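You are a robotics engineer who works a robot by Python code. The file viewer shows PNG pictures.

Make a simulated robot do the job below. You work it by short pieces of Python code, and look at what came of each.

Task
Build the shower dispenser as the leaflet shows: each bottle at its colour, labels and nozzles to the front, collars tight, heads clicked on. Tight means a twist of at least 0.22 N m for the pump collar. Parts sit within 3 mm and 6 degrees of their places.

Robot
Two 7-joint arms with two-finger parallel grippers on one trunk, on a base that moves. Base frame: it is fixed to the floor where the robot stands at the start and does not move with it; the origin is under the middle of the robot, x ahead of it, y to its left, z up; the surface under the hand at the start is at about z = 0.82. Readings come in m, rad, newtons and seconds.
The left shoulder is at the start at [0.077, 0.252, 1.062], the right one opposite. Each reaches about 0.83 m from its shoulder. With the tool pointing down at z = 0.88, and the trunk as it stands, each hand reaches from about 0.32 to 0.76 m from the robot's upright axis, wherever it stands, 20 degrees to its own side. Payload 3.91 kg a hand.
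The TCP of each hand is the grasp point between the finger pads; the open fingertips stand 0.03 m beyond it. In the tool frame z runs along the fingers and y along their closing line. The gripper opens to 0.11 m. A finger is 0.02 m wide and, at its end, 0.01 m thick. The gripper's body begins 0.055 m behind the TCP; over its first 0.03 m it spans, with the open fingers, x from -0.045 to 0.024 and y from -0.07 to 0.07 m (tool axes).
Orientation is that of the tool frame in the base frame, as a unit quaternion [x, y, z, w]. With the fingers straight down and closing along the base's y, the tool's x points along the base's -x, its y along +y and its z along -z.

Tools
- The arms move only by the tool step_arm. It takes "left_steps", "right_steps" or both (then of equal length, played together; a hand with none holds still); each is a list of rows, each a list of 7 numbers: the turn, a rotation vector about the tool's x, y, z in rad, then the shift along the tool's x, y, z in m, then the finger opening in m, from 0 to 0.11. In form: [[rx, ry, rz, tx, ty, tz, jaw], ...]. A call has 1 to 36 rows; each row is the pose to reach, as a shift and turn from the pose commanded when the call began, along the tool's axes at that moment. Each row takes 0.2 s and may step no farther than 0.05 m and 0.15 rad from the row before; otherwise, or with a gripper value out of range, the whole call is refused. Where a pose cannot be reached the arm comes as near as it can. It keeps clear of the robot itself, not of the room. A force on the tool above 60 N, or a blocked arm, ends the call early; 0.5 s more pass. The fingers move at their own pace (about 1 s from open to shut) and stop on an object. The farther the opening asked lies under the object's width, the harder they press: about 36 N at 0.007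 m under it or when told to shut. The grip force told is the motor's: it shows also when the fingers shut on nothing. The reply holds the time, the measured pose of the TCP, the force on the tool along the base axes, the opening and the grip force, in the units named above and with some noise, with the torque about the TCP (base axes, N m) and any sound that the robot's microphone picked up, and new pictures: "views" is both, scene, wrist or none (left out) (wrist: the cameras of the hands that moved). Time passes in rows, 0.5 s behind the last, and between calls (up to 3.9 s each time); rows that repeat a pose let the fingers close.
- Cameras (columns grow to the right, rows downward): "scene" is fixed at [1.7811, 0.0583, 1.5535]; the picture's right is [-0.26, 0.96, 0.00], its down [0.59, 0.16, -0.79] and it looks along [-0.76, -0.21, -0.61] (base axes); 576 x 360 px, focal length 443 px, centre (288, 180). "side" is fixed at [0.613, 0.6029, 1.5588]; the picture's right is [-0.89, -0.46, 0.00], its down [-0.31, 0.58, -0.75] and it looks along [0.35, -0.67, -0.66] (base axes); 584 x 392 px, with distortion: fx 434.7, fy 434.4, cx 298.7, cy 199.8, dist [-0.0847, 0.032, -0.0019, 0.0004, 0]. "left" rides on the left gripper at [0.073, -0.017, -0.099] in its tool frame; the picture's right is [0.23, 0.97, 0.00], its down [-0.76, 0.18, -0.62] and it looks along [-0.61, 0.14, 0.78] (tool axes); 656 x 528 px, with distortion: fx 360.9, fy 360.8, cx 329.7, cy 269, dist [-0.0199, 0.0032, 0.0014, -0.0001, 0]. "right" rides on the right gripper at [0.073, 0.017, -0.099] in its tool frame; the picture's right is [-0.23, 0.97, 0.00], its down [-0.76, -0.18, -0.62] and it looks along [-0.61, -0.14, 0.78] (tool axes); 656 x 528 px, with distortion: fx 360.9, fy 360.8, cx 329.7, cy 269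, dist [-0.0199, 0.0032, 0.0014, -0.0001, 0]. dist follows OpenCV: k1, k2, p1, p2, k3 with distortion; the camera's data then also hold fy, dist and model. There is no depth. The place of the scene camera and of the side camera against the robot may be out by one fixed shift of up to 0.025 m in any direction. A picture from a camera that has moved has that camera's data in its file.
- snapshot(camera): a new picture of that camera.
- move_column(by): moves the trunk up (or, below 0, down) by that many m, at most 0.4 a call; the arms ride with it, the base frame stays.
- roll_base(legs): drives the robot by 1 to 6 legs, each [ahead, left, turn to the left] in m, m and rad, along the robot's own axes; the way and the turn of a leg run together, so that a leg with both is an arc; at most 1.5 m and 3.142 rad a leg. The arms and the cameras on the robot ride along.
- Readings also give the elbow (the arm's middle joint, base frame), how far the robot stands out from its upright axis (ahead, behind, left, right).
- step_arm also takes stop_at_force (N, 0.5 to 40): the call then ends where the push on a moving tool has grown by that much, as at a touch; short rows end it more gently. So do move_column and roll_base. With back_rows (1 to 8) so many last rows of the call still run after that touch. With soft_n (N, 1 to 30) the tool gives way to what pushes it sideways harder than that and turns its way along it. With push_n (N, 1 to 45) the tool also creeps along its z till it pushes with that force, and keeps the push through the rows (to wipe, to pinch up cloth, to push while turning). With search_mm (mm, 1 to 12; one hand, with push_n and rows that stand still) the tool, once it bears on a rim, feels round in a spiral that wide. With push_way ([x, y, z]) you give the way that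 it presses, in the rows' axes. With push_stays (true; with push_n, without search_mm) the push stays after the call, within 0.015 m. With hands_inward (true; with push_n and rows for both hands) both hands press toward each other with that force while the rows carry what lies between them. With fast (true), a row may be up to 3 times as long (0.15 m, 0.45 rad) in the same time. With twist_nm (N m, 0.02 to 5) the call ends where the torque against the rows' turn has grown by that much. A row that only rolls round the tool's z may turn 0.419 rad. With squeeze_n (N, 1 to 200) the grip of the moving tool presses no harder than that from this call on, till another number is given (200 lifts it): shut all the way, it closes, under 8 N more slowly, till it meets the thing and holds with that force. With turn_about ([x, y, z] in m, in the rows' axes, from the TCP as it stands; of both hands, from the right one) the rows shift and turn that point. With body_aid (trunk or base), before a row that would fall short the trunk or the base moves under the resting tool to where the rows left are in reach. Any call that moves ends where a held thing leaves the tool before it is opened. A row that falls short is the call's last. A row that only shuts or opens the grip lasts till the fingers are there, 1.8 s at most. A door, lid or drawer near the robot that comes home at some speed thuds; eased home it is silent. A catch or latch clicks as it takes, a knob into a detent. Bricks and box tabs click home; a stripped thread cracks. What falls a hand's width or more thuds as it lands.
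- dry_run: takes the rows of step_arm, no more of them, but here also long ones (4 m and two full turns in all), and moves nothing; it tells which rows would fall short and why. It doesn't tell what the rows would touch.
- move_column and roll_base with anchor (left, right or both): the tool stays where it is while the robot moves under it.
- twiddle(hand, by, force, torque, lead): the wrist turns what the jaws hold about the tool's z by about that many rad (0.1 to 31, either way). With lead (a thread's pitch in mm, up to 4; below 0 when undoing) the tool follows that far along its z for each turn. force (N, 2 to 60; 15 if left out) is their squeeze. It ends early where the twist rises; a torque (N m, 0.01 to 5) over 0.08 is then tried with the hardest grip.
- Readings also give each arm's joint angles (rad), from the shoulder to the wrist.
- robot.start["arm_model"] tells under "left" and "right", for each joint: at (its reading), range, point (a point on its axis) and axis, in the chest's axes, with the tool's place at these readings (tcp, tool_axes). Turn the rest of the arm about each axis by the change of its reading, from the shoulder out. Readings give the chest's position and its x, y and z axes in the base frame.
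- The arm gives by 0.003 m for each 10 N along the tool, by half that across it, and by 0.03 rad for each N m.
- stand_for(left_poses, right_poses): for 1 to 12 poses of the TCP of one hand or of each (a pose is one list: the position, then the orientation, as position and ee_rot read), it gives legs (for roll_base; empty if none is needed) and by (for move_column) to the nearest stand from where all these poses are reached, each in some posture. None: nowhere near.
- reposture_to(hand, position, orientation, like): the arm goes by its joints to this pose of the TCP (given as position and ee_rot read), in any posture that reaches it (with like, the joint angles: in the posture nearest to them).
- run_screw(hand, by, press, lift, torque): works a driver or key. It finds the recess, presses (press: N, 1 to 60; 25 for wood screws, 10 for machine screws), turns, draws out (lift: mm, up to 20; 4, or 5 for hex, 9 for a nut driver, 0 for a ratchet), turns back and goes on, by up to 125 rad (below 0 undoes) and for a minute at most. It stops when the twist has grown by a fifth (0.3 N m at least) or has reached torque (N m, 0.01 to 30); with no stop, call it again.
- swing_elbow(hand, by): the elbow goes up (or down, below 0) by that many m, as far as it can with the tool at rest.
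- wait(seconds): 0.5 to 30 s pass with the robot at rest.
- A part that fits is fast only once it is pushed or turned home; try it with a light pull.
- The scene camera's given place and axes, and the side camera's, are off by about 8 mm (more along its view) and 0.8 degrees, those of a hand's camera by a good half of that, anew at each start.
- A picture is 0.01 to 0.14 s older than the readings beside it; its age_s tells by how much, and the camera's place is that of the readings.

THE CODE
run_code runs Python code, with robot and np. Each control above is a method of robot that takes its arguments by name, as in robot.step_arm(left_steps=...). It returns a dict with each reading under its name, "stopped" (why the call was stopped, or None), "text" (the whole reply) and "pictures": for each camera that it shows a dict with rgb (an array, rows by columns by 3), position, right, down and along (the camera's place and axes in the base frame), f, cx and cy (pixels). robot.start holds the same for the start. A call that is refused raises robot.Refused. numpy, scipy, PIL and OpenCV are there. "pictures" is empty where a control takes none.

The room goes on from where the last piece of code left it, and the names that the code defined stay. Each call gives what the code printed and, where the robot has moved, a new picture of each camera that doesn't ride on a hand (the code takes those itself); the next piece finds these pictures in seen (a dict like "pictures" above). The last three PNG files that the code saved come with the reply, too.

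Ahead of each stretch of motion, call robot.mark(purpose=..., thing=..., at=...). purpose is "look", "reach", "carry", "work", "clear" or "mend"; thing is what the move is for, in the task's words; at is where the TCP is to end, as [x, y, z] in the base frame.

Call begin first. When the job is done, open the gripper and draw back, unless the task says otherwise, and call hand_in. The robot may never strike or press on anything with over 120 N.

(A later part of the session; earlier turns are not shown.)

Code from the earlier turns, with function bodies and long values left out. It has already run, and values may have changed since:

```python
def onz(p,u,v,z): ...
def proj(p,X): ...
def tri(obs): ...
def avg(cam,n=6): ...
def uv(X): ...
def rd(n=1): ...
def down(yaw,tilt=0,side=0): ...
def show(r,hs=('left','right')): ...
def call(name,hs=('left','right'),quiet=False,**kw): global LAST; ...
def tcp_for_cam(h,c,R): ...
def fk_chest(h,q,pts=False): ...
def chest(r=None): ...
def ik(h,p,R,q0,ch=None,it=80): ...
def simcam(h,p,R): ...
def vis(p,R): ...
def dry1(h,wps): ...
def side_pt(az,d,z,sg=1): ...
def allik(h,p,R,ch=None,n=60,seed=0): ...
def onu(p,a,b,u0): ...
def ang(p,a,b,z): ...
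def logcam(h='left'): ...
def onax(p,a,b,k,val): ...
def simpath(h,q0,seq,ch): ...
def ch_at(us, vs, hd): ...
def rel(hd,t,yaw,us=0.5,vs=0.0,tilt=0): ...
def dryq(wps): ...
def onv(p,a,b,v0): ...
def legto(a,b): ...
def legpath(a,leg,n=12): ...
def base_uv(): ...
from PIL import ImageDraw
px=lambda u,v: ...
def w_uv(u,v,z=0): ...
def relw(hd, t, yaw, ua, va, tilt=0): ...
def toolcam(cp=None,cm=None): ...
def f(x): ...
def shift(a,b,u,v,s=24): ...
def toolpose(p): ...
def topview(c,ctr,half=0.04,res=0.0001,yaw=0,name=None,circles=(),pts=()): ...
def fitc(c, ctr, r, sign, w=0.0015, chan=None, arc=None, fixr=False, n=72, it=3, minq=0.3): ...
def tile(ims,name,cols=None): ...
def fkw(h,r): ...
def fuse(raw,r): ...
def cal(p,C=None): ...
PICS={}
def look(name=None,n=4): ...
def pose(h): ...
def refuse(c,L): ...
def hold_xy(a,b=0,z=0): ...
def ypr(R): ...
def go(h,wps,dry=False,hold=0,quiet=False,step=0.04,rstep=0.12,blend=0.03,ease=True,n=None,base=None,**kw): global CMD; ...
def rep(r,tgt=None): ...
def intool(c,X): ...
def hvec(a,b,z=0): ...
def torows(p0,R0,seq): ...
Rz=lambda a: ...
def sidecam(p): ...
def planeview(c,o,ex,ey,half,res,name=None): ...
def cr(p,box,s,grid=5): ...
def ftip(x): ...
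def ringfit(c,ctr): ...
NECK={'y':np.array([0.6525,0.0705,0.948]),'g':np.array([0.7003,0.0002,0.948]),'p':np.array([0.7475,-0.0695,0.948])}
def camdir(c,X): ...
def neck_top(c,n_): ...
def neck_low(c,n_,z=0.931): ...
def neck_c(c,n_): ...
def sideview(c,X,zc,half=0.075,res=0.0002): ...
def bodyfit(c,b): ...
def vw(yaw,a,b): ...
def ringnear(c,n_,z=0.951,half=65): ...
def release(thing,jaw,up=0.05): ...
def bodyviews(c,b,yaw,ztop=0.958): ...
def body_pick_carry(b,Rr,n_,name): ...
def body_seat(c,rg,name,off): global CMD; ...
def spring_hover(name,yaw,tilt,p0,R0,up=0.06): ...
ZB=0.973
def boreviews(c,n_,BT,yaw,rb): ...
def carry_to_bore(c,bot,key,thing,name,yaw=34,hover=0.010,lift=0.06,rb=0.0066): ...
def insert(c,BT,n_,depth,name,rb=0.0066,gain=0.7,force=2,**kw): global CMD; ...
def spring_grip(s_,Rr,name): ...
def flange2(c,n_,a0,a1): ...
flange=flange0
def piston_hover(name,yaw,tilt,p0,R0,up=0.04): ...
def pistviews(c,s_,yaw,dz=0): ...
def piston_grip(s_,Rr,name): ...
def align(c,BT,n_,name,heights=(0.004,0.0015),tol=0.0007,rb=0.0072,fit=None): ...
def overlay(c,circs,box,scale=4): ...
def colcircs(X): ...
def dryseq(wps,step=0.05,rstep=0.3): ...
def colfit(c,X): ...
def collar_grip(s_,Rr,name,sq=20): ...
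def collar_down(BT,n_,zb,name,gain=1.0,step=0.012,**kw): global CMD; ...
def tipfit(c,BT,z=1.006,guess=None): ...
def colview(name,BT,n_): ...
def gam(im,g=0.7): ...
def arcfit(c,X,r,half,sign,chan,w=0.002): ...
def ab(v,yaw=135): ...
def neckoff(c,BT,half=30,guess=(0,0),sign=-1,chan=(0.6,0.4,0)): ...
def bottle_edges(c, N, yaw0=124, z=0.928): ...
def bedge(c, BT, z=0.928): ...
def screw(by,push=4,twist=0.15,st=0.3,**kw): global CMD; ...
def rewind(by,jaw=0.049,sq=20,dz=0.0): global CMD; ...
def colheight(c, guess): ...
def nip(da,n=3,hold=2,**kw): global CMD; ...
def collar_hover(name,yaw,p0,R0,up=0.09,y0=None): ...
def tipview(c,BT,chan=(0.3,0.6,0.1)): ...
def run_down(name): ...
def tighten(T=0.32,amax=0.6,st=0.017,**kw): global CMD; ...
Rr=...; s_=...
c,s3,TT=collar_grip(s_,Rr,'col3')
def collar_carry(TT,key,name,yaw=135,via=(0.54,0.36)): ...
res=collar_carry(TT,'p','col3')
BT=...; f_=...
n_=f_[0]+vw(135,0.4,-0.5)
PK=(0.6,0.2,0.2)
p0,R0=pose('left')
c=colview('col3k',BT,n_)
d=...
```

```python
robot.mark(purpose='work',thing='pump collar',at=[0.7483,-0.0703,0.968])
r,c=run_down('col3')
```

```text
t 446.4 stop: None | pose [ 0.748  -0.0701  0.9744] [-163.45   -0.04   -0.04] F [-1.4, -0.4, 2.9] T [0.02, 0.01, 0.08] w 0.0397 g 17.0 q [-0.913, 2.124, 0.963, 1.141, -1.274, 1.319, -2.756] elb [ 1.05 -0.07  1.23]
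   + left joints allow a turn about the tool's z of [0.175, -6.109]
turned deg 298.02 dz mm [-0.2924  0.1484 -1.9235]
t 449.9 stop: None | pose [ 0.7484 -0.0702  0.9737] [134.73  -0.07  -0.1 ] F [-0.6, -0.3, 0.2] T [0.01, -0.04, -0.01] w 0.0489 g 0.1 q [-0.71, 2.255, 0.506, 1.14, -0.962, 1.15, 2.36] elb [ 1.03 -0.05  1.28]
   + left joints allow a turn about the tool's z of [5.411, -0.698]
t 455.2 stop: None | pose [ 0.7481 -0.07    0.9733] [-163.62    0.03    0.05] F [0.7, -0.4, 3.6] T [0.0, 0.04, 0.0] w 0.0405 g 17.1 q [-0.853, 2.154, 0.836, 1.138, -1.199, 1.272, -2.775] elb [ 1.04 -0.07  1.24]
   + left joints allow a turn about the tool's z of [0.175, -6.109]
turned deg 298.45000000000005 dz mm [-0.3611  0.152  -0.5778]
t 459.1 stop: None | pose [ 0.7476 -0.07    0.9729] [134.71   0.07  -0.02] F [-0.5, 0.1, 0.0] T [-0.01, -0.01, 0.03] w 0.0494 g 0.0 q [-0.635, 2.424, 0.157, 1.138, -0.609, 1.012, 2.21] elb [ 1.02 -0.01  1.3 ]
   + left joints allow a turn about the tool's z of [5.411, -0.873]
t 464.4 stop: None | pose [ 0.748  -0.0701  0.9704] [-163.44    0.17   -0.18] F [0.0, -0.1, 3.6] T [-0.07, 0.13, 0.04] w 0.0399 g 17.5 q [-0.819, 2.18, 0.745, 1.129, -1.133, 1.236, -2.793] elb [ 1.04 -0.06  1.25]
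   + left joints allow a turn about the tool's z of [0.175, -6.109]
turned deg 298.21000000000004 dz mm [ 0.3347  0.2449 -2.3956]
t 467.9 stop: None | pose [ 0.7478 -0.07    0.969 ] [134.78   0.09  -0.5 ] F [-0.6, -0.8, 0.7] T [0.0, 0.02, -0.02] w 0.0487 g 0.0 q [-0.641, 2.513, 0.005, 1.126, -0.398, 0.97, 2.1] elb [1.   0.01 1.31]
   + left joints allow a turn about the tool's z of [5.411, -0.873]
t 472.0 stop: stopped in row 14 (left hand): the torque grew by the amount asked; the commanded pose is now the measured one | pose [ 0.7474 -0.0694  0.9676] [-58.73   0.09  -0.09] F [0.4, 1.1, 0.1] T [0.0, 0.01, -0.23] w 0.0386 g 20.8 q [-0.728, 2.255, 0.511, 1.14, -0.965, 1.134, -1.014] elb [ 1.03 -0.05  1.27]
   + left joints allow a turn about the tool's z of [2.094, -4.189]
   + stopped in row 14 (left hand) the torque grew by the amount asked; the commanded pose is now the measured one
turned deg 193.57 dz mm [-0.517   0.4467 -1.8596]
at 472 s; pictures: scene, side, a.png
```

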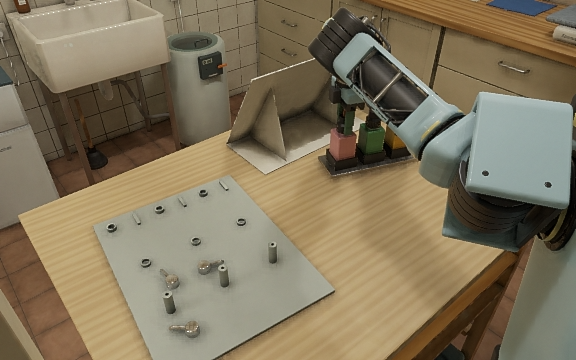

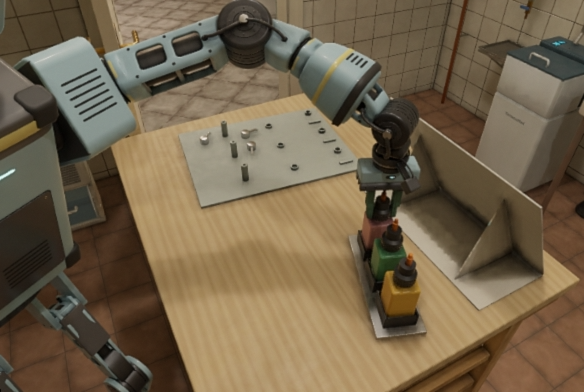

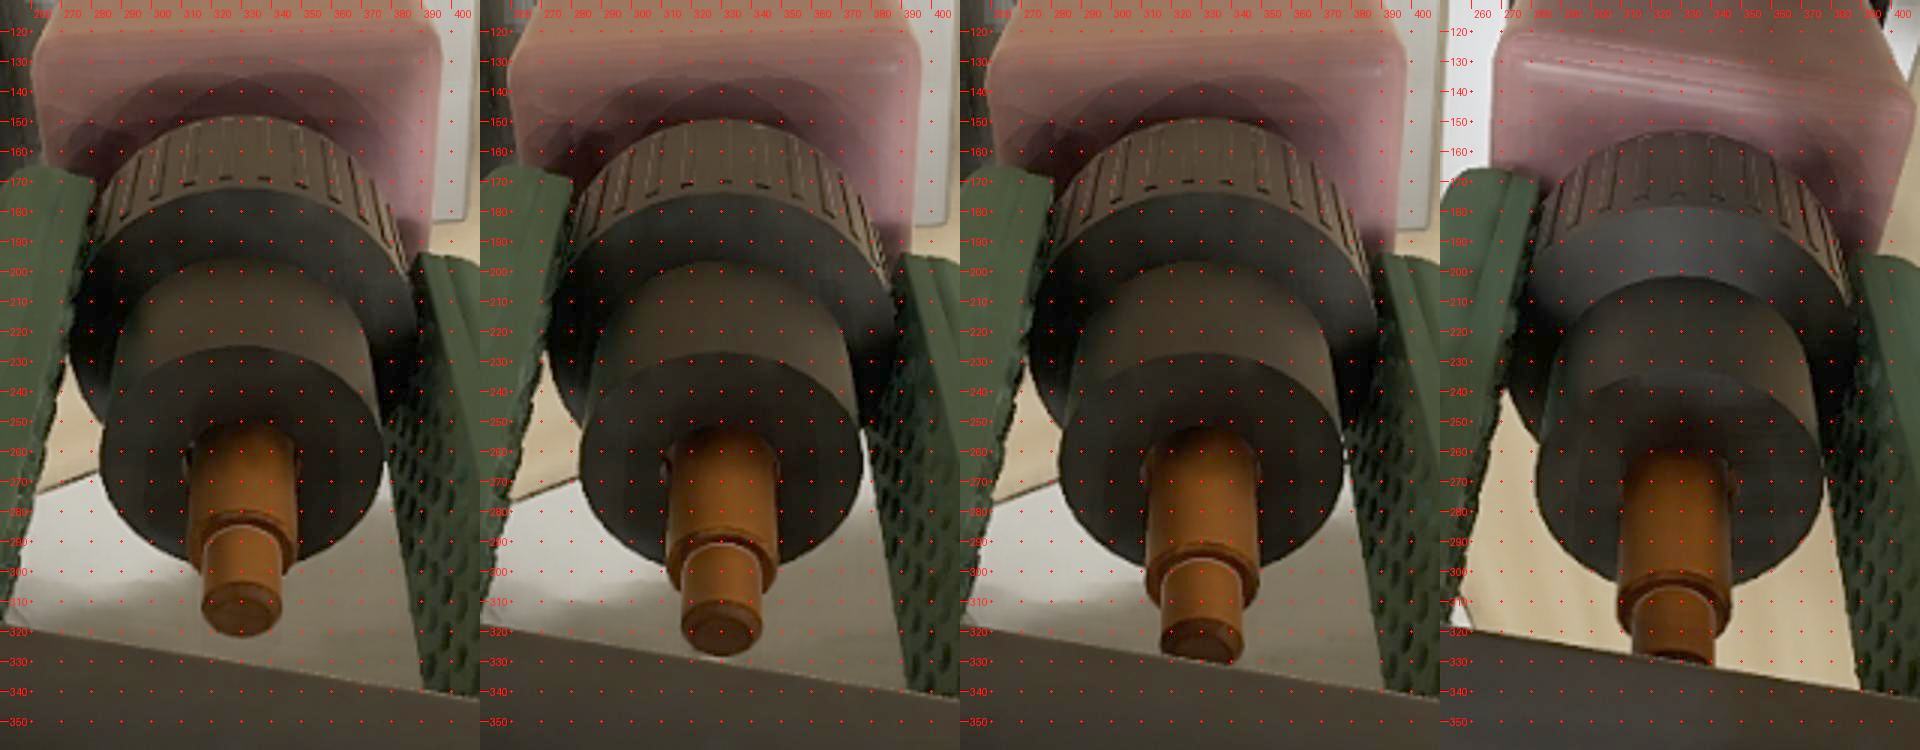

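```python
r=tighten()
c=look('col3s')
r=nip(0.022,n=2,hold=2)
c=look('col3t')
tile([gam(cr(PICS[k],(260,120,400,240),4,10)) for k in ['col3r3','col3s','col3t']],'a.png')
```

```text
t 477.1 stop: stopped in row 14 (left hand): the torque grew by the amount asked; the commanded pose is now the measured one | pose [ 0.7476 -0.0696  0.9676] [-69.77   0.14  -0.04] F [-0.2, 0.9, 0.4] T [0.02, 0.0, 0.04] w 0.0386 g 20.4 q [-0.737, 2.248, 0.534, 1.136, -0.981, 1.145, -1.203] elb [ 1.03 -0.05  1.27]
   + left joints allow a turn about the tool's z of [1.745, -4.538]
   + stopped in row 14 (left hand) the torque grew by the amount asked; the commanded pose is now the measured one
T0 -0.23 turned 11.04
t 478.0 None yaw -70.16 d 0.39 T [0.01, 0.03, 0.34] F [0.0, -0.1, 0.3] w 0.0386 {}
at 478 s; pictures: scene, side, a.png
```

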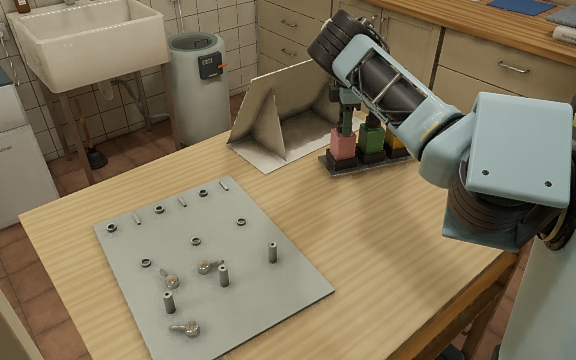

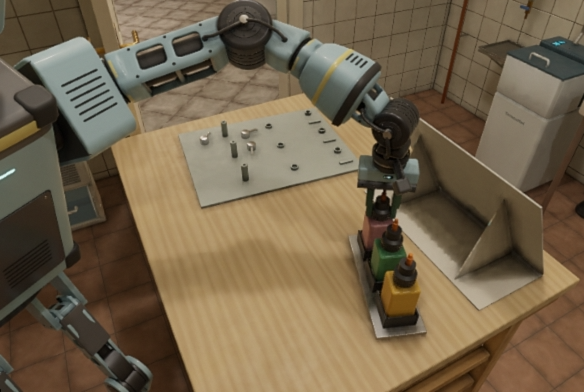

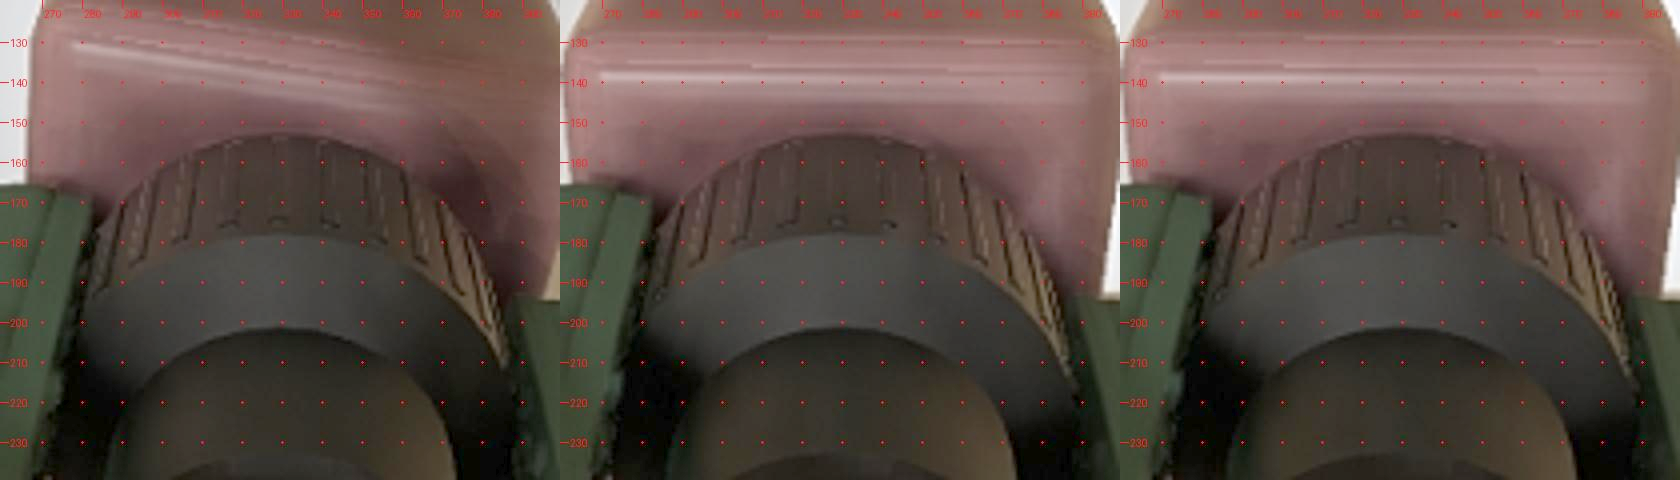

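```python
H={'A':np.array([1.3469,-0.2433,0.845]),'B':np.array([1.254,-0.328,0.845]),'C':np.array([1.2049,-0.2839,0.845])}
def vis(h):
    out=[]
    for k,cc in PICS.items():
        if 'tcp' not in cc: continue
        d=(H[h]-cc['position']);z=d@cc['along']
        if z<0.05 or np.linalg.norm(d)>0.26: continue
        if np.degrees(np.arccos(z/np.linalg.norm(d)))>50: continue
        u,v=proj(cc,H[h][None])[0]
        if 20<u<636 and 15<v<270+0.15*u: out.append((k,round(u),round(v),round(np.linalg.norm(d),3)))
    return out
for h in H: print(h,vis(h))
def hcrop(k,h,s=70,sc=4):
    u,v=proj(PICS[k],H[h][None])[0];u=int(u);v=int(v)
    im_=cr(PICS[k],(max(u-s,0),max(v-s,0),min(u+s,656),min(v+s,528)),sc,10);ImageDraw.Draw(im_).text((30,30),k+' '+h,fill='blue');return im_
tile([hcrop('pistBa','B',75,4),hcrop('pistBb','B',75,4),hcrop('col2a','B',75,4),hcrop('pistCa','C',75,4),hcrop('col2a','C',75,4),hcrop('col2a','A',75,4)],'a.png',3)
```

```text
Traceback (most recent call last):
  File "code166", line 12, in <module>
    for h in H: print(h,vis(h))
                        ~~~^^^
  File "code166", line 9, in vis
    u,v=proj(cc,H[h][None])[0]
    ^^^
TypeError: cannot unpack non-iterable numpy.float64 object
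at 478 s; pictures: none, as the robot has not moved
```

```python
def pj(cc,X): return np.array(proj(cc,np.array(X,float).reshape(1,3))).reshape(2)
def vis(h):
    out=[]
    for k,cc in PICS.items():
        if 'tcp' not in cc: continue
        d=(H[h]-cc['position']);z=d@cc['along']
        if z<0.05 or np.linalg.norm(d)>0.26: continue
        if np.degrees(np.arccos(z/np.linalg.norm(d)))>50: continue
        u,v=pj(cc,H[h])
        if 20<u<636 and 15<v<270+0.15*u: out.append((k,round(u),round(v),round(float(np.linalg.norm(d)),3)))
    return out
for h in H: print(h,vis(h))
def hcrop(k,h,s=70,sc=4):
    u,v=pj(PICS[k],H[h]);u=int(u);v=int(v)
    im_=cr(PICS[k],(max(u-s,0),max(v-s,0),min(u+s,656),min(v+s,528)),sc,10);ImageDraw.Draw(im_).text((30,30),k+' '+h,fill='blue');return im_
tile([hcrop('pistBa','B',85,3),hcrop('pistBb','B',85,3),hcrop('col2a','B',85,3),hcrop('pistCa','C',85,3),hcrop('col2a','C',85,3),hcrop('col2a','A',85,3)],'a.png',3)
```

```text
A [('b3b', 271, 208, 0.257), ('col2a', 348, 43, 0.16), ('col2m', 350, 59, 0.125), ('col2b', 346, 62, 0.116)]
B [('rb2', 226, 29, 0.126), ('rb3', 221, 42, 0.115), ('b3b', 439, 99, 0.237), ('pistBa', 82, 209, 0.216), ('pistBb', 40, 228, 0.192), ('pistAa', 247, 305, 0.216), ('col2a', 619, 137, 0.21)]
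C [('yb2', 37, 94, 0.219), ('pistBa', 201, 280, 0.211), ('col2a', 541, 255, 0.229), ('col2m', 571, 298, 0.206), ('col2b', 583, 312, 0.199)]
at 478 s; pictures: a.png
```

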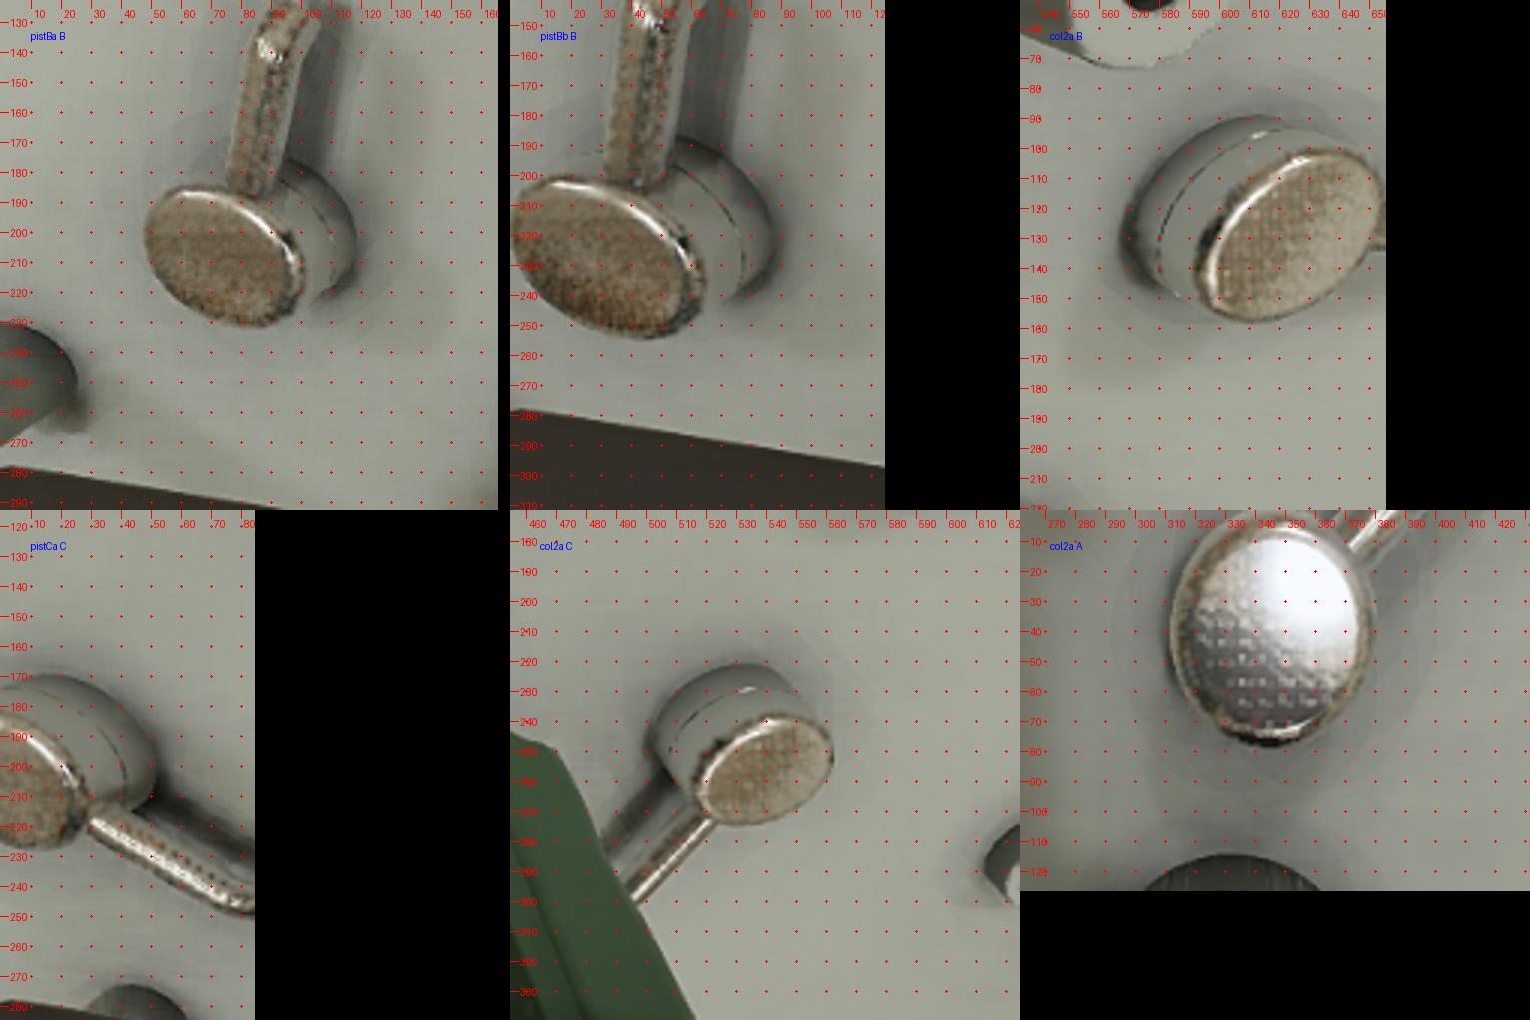

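```python
XB,er=tri([(PICS['pistBa'],73.5,207.5),(PICS['col2a'],619.5,129.5),(PICS['pistBb'],29,227)]);print(XB,er)
zt=XB[2]
XC=onz(PICS['col2a'],539.5,256,zt);XA=onz(PICS['col2a'],345,39,zt);print(XC,XA)
H={'A':np.array(XA),'B':np.array(XB),'C':np.array(XC)}
def htv(k,h,z,half=0.045,res=0.00019):
    X=np.r_[H[h][:2],z];im_=topview(PICS[k],X,half,res,yaw=0,circles=[(X,0.0135)]);ImageDraw.Draw(im_).text((30,30),k+' '+h,fill='blue');return im_
tile([htv('rb2','B',zt),htv('pistBa','B',zt),htv('pistBa','B',zt-0.005),htv('b3b','B',zt-0.005),htv('col2b','A',zt),htv('col2b','A',zt-0.005),htv('pistCa','C',zt-0.005),htv('col2a','C',zt-0.005)],'a.png',4)
```

```text
[ 1.2578 -0.3286  0.8453] [0.0003, 0.0005, 0.0004]
[ 1.205  -0.2832  0.8453] [ 1.3485 -0.2431  0.8453]
at 478 s; pictures: a.png
```

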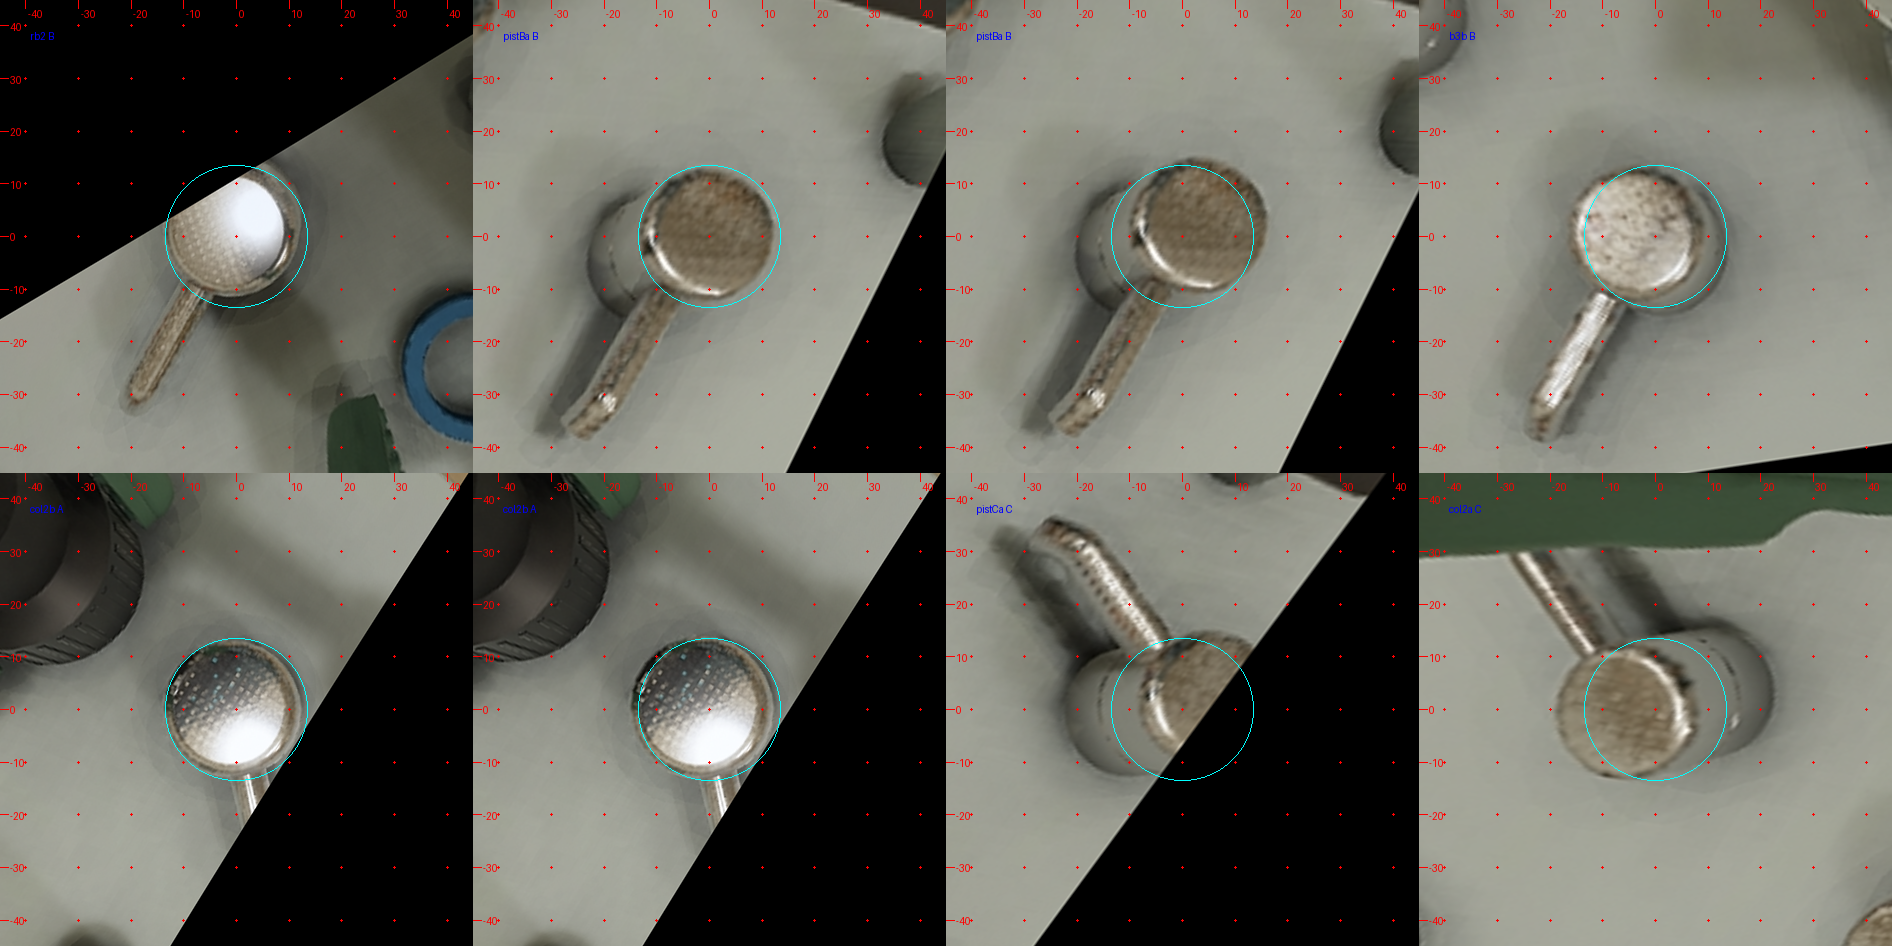

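```python
HZ=0.8455;HG=0.8615
NZ={'A':282,'B':239,'C':128}
def headviews(c,X,yaw,half=0.02):
    X=np.r_[X[:2],X[2]];nzp=X+vw(yaw,-22,0)+[0,0,-0.004]
    return [cr(c,(250,40,410,280),2,20),topview(c,X,half,0.00008,yaw=yaw,circles=[(X,0.0128),(X,0.0105)]),topview(c,X-[0,0,0.0165],half,0.00008,yaw=yaw,circles=[(X,0.0128)]),topview(c,nzp,0.026,0.00008,yaw=yaw)]
def head_hover(h,p0,R0,up=0.09,zmid=1.07,y0=None):
    yaw=NZ[h]-180;s_=np.r_[H[h][:2],HZ];Rr=down(yaw,0);g=np.r_[s_[:2],HG]
    y0=ypr(R0)[0] if y0 is None else y0
    w=[(p0+[0,0,up],R0,None),(w_uv(0.5,0.40,zmid),down(y0+(yaw-y0)*0.55,0),0.042),(g+[0,0,0.09],Rr,0.042),(g+[0,0,0.028],Rr,None)]
    if not go('left',w+[(g-[0,0,0.003],None,None)],dry=True,rstep=0.14): return
    robot.mark(purpose='reach',thing='pump head',at=list(g))
    go('left',w,blend=0.025,rstep=0.14,step=0.045)
    c=look('head'+h+'a');tile(headviews(c,s_,yaw),'a.png')
    return c,s_,yaw
p0,R0=release('pump collar',0.056,0.09)
res=head_hover('C',p0,R0,zmid=1.06)
if res: c,s_,yaw=res
```

```text
t 482.7 stop: None | pose [ 1.2063 -0.2848  0.888 ] [-51.96   0.19  -0.05] F [0.3, -0.5, 0.4] T [-0.02, 0.02, -0.03] w 0.0417 g 0.1 q [-0.74, 0.77, 1.227, 1.602, -1.902, 1.581, -1.56] elb [ 1.43 -0.08  1.09]
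   err mm [ 1.3 -1.7 -1.5] deg [0.13 0.16 0.04] | fk-cmd [-3.3 -7.6 -1.3] [ 0.08  0.2  -0.74] | read-fk [ 1.8 -0.5  0.3] [-0.1  -0.07 -0.01] chest [1.291, 0.4374, 1.2011]
   + left joints allow a turn about the tool's z of [1.396, -4.712]
at 483 s; pictures: scene, side
```

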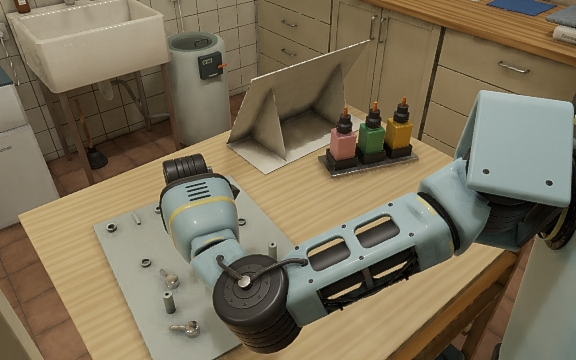

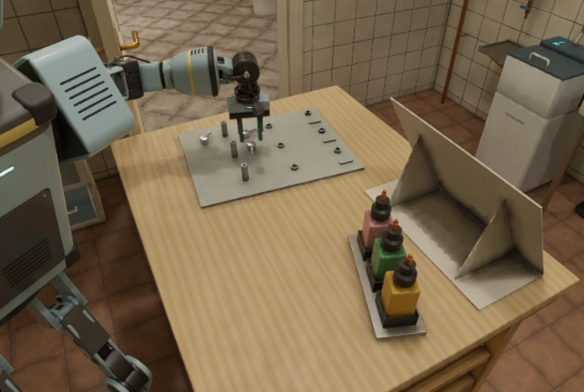

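View /workdir/runs/start0/a.png

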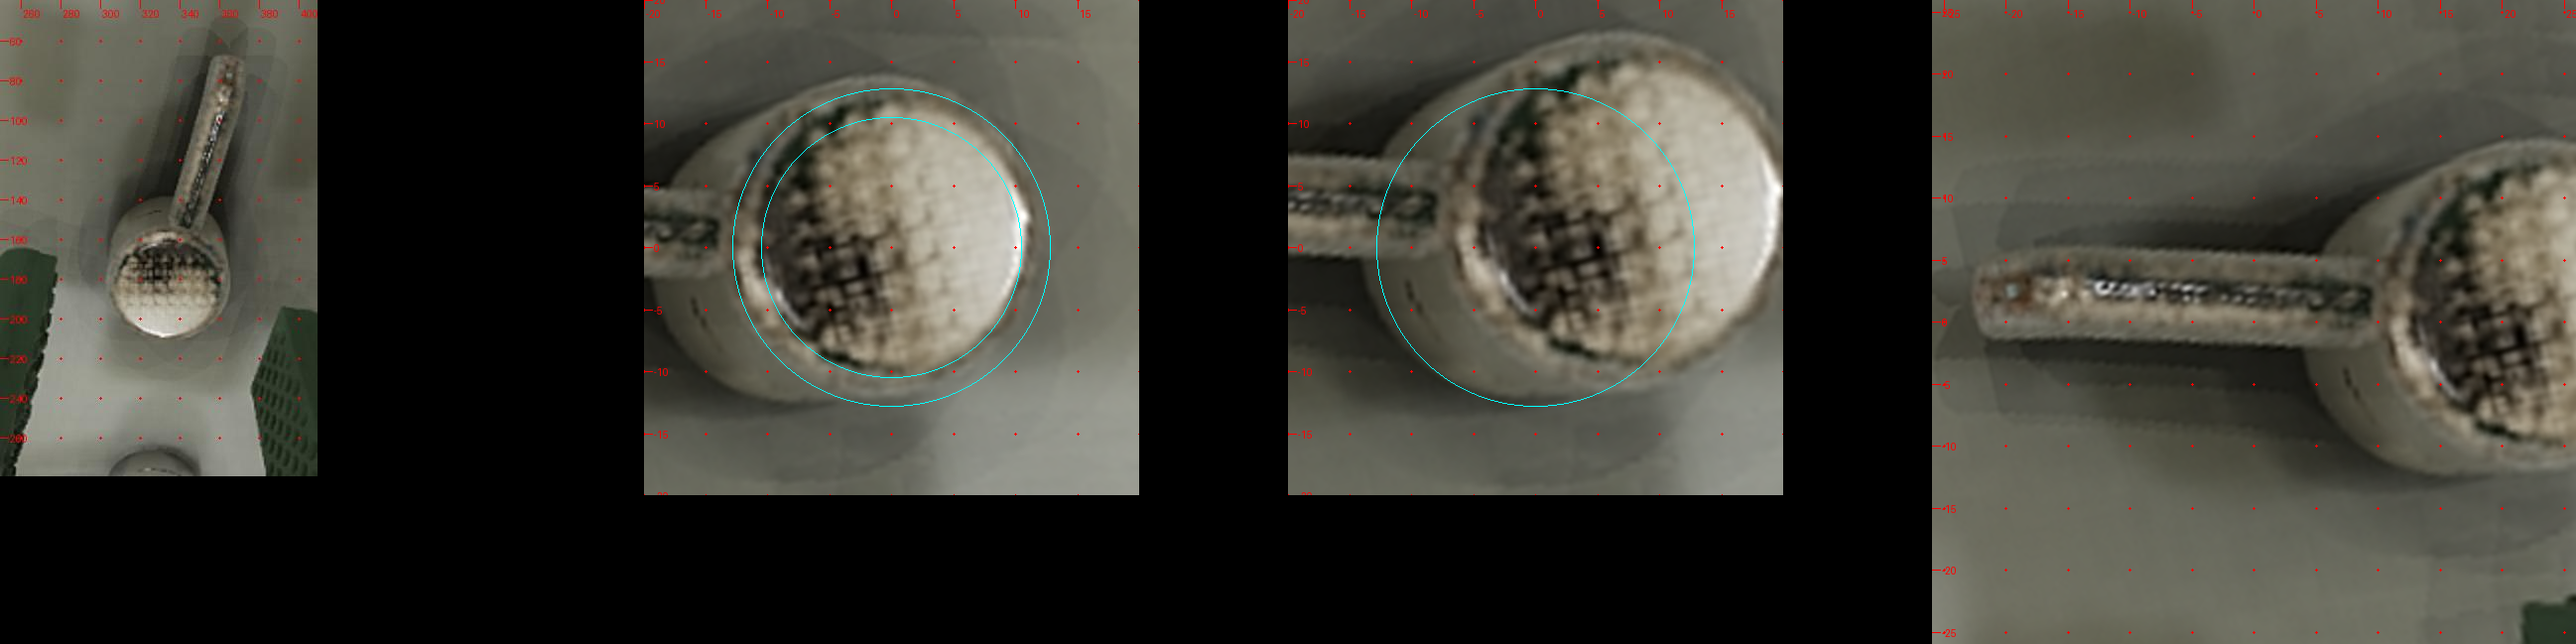

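```python
def headviews(c,X,yaw,half=0.018):
    nzp=X+vw(yaw,-25,0)+[0,0,-0.004]
    return [cr(c,(260,40,410,270),2,20),topview(c,X,half,0.00008,yaw=yaw,circles=[(X,0.013),(X,0.0105)]),topview(c,X-[0,0,0.0165],half,0.00008,yaw=yaw,circles=[(X,0.013)]),topview(c,nzp,0.022,0.00009,yaw=yaw)]
def head_grip(s_,yaw,h,sq=35):
    g=np.r_[s_[:2],HG];Rr=down(yaw,0)
    go('left',[(g+[0,0,0.014],Rr,None),(g,Rr,0.038)],step=0.010,blend=0.004,quiet=True)
    go('left',[(None,None,0.0)],squeeze_n=sq)
    c=look('head'+h+'b');X=c['tcp']+c['R'].apply([0,0,0.016]);X[2]=HZ;print('axis point',X,'est - axis',ab(s_-X,yaw))
    tile(headviews(c,X,ypr(c['R'])[0]),'a.png');return c,X
s_=s_+vw(yaw,-1.0,0.8);yaw=-54
c,X=head_grip(s_,yaw,'C')
```

```text
t 484.7 stop: None | pose [ 1.2038 -0.282   0.8622] [-54.01  -0.22   0.07] F [0.2, 1.0, 0.1] T [0.03, 0.0, 0.0] w 0.0249 g 36.1 q [-0.721, 0.768, 1.152, 1.585, -1.925, 1.52, -1.588] elb [ 1.43 -0.07  1.08]
   err mm [-0.1 -0.1 -0.1] deg [-0.06  0.29 -0.01] | fk-cmd [-4.  -7.9 -0.4] [-0.11 -0.   -0.76] | read-fk [ 0.7 -0.3 -0.3] [ 0.06 -0.02  0.  ] chest [1.2909, 0.4374, 1.2011]
   + left_mean force [-0.01, -0.1, 0.25]
   + left joints allow a turn about the tool's z of [1.396, -4.887]
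axis point [ 1.2038 -0.2821  0.8455] est - axis [0.53 1.05]
at 485 s; pictures: scene, side, a.png
```

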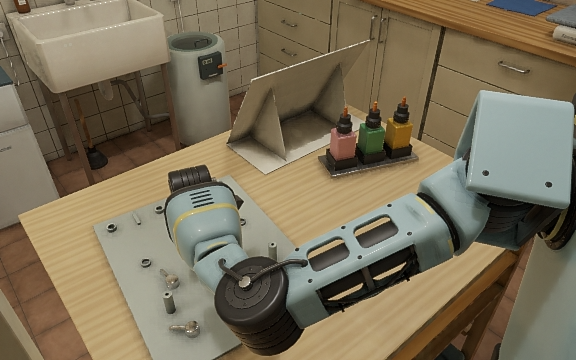

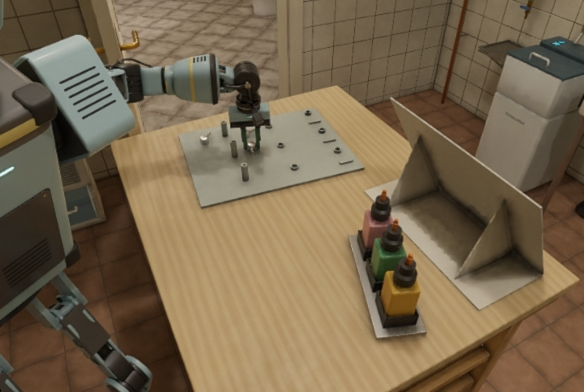

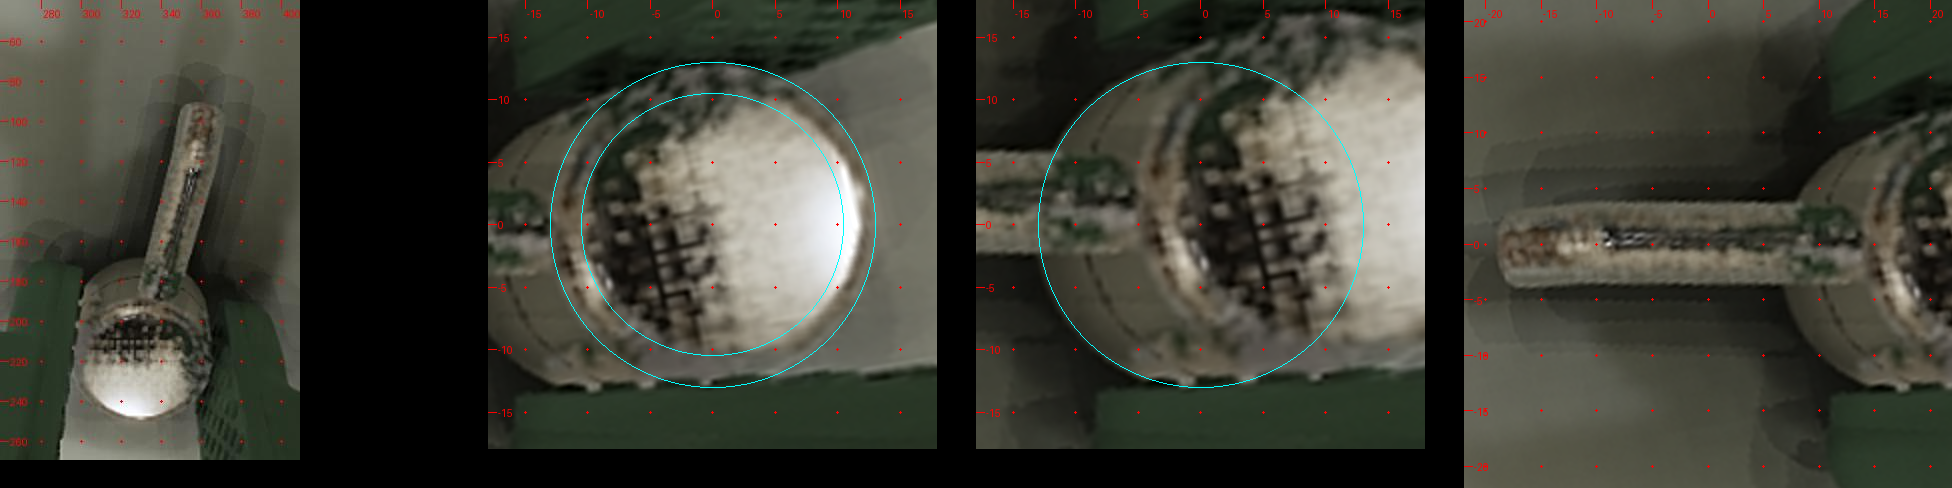

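```python
CT=0.9783
def head_carry(c,Xb,key,h,nzoff=0.0):
    BT=intool(c,Xb);p0,R0=pose('left');yaw=34-nzoff;R2=down(yaw,0)
    N=np.r_[NECK[key][:2],1.006];tg=N-R2.apply(BT)
    hov=tg+vw(yaw,16,0)+[0,0,0.018];y0=ypr(R0)[0]
    w=[(p0+[0,0,0.07],R0,None),(w_uv(0.52,0.42,1.062),down(y0+(yaw-y0)*0.55,0),None),(hov+vw(yaw,25,0)+[0,0,0.008],R2,None),(hov,R2,None)]
    if not go('left',w+[(tg+[0,0,0.005],None,None),(tg-[0,0,0.025],None,None)],dry=True): return
    robot.mark(purpose='carry',thing='pump head',at=list(tg-[0,0,0.009]))
    go('left',w,blend=0.025)
    c=look('head'+h+'c');stemviews(c,N,yaw);return c,BT,N,R2
def stemviews(c,N,yaw,name='a.png'):
    C0=np.r_[N[:2],CT]
    tile([cr(c,(260,40,410,270),2,20),topview(c,N,0.010,0.00004,yaw=yaw,circles=[(N,0.0026)]),topview(c,N-[0,0,0.009],0.010,0.00004,yaw=yaw,circles=[(N,0.005)]),gam(topview(c,C0,0.02,0.00008,yaw=yaw,circles=[(C0,0.006),(C0,0.0145)]))],name)
res=head_carry(c,np.r_[X[:2],0.829],'y','C',0.3)
if res: c,BT,N,R2=res;print(BT)
```

```text
t 489.3 stop: None | pose [0.6668 0.0806 1.0558] [33.75 -0.2  -0.03] F [0.4, 0.4, 0.3] T [0.0, -0.04, -0.03] w 0.0249 g 36.1 q [-0.972, 2.494, 1.237, 0.895, -1.304, 1.545, 0.86] elb [0.97 0.02 1.25]
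   err mm [ 1.   2.1 -1.5] deg [ 0.08 -0.19  0.05] | fk-cmd [ 2.6  0.7 -3.1] [ 0.02 -0.19 -0.75] | read-fk [-0.8  1.8 -0.4] [-0.04 -0.04 -0.  ] chest [1.2908, 0.4366, 1.1972]
   + left joints allow a turn about the tool's z of [3.84, -2.094]
[ 0.0001 -0.      0.0332]
at 489 s; pictures: scene, side, a.png
```

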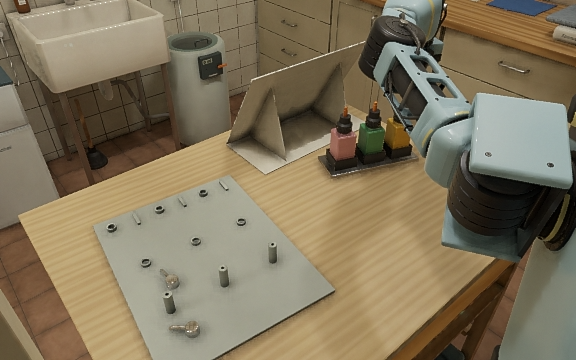

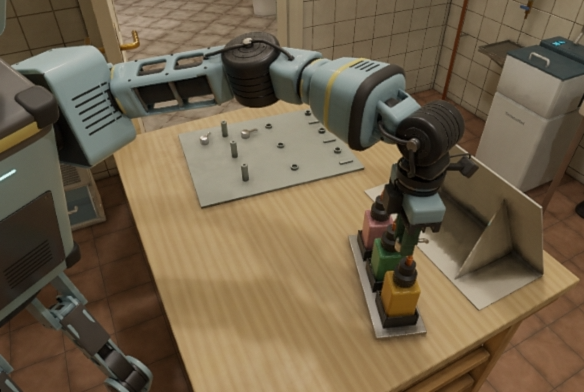

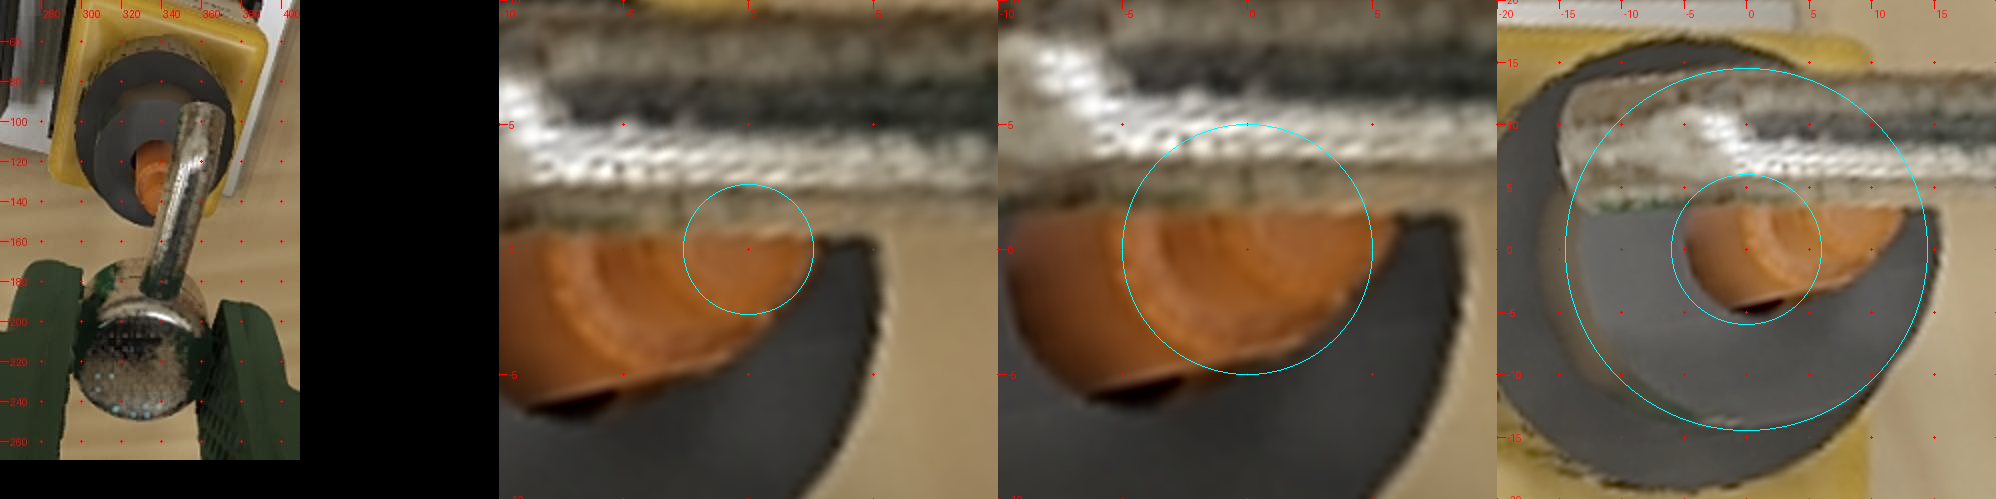

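```python
def colfit2(c,C0,half=55):
    A=camdir(c,C0)
    o=fitc(c,C0,0.0145,0,w=0.002,arc=(A+180-20,A+180+75),fixr=True,it=4);return o[0],o[2]
c0=c;C0=np.r_[N[:2],CT]
A=camdir(c,C0);o=fitc(c,C0+vw(34,0.7,0.9),0.0145,0,w=0.0012,arc=(A+180-25,A+180+170),fixr=True,it=4);print('collar',ab(o[0]-C0,34),o[2])
o2=colfit2(c,o[0]);print('near arc',ab(o2[0]-C0,34),o2[1])
tip=N+vw(34,0,0.5);rel=(tip-o2[0])*[1,1,0]
def head_over(tip,BT,R2,name,h=0.004):
    tg=tip-R2.apply(BT)
    go('left',[(tg+[0,0,h+0.008],R2,None),(tg+[0,0,h],R2,None)],step=0.008,blend=0.005,quiet=True)
    return head_check(tip,BT,name)
def head_check(tip,BT,name):
    c=look(name);yaw=ypr(c['R'])[0];C,e_=colfit2(c,np.r_[(tip-rel)[:2],CT]);t=np.r_[(C+rel)[:2],1.006];bt=c['tcp']+c['R'].apply(BT)
    print('tip - head',ab(t-bt,yaw),'z %.4f'%bt[2],'fit',round(e_,2),'tip moved',ab(t-tip,yaw))
    tile([cr(c,(260,60,410,270),3,20),gam(topview(c,C,0.024,0.00008,yaw=yaw,circles=[(C,0.006),(C,0.0145)]))],'a.png');return c,t
c,t=head_over(tip,BT,R2,'headCd')
```

```text
collar [1.06 0.48] 0.053888433922022645
near arc [1.08 0.42] 0.0983468526207943
tip - head [-0.29 -0.39] z 1.0113 fit 0.1 tip moved [ 0.21 -0.47]
at 491 s; pictures: scene, side, a.png
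```

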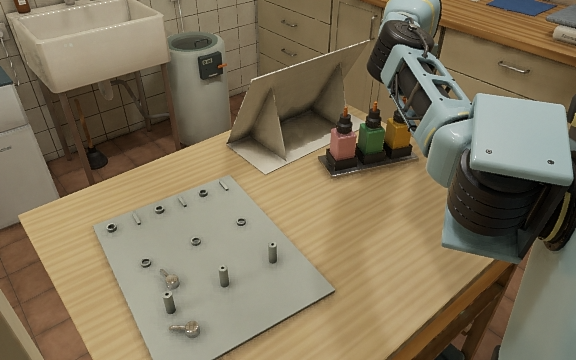

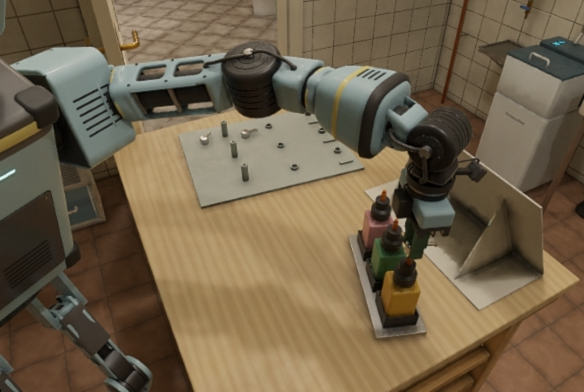

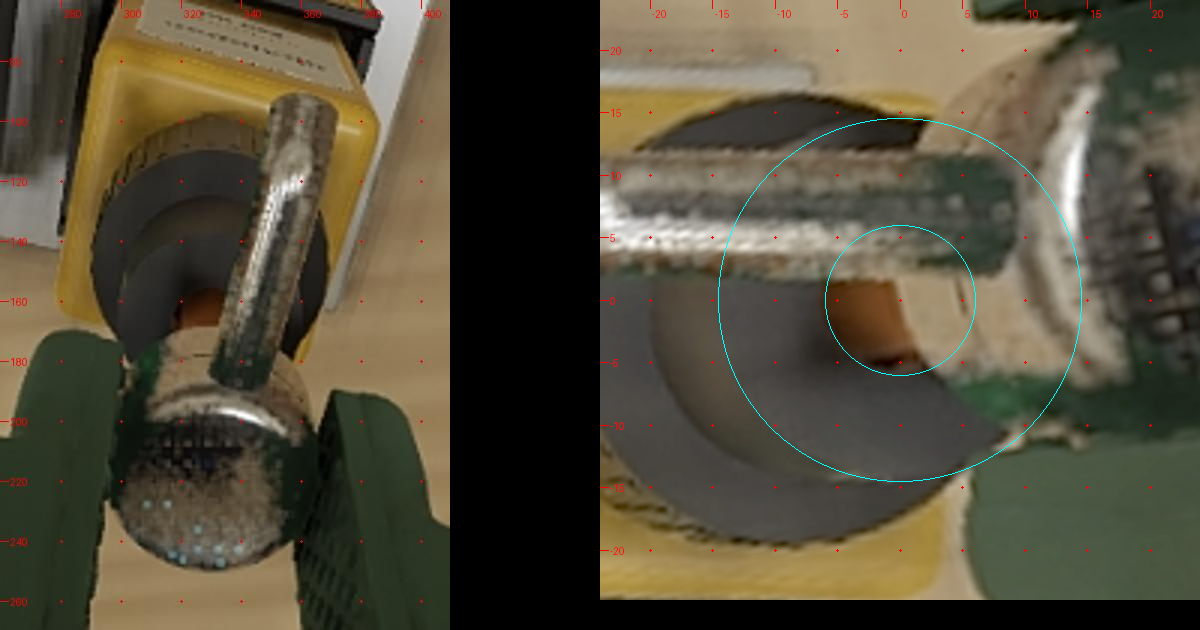

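```python
p0,R0=pose('left');d=vw(34,-0.1,-0.2)
r=go('left',[(p0+d+[0,0,-0.003],None,None),(p0+d+[0,0,-0.020],None,None)],step=0.003,blend=0.001,stop_at_force=3,soft_n=2);CMD=None
c,t=head_check(t,BT,'headCe')
```

```text
t 492.4 stop: stopped in row 7 (left hand): the force on the tool changed by as much as was asked; the commanded pose now lies on the row's line, as far along as the tool got | pose [0.6528 0.0697 1.0358] [33.76  0.3   0.14] F [-0.7, 0.5, 0.7] T [0.0, -0.02, 0.0] w 0.0249 g 35.5 q [-1.021, 2.541, 1.222, 0.768, -1.29, 1.51, 0.78] elb [0.96 0.04 1.24]
   err mm [-0.  -0.4 11.3] deg [0.07 0.07 0.07] | fk-cmd [2.8 1.5 9.3] [ 0.05  0.15 -0.73] | read-fk [ 0.2 -0.   0.6] [-0.26 -0.05  0.03] chest [1.2911, 0.4369, 1.1972]
   + left joints allow a turn about the tool's z of [3.665, -2.094]
   + stopped in row 7 (left hand) the force on the tool changed by as much as was asked; the commanded pose now lies on the row's line, as far along as the tool got
tip - head [0.24 0.22] z 1.0026 fit 0.15 tip moved [0.16 0.14]
at 492 s; pictures: scene, side, a.png
```

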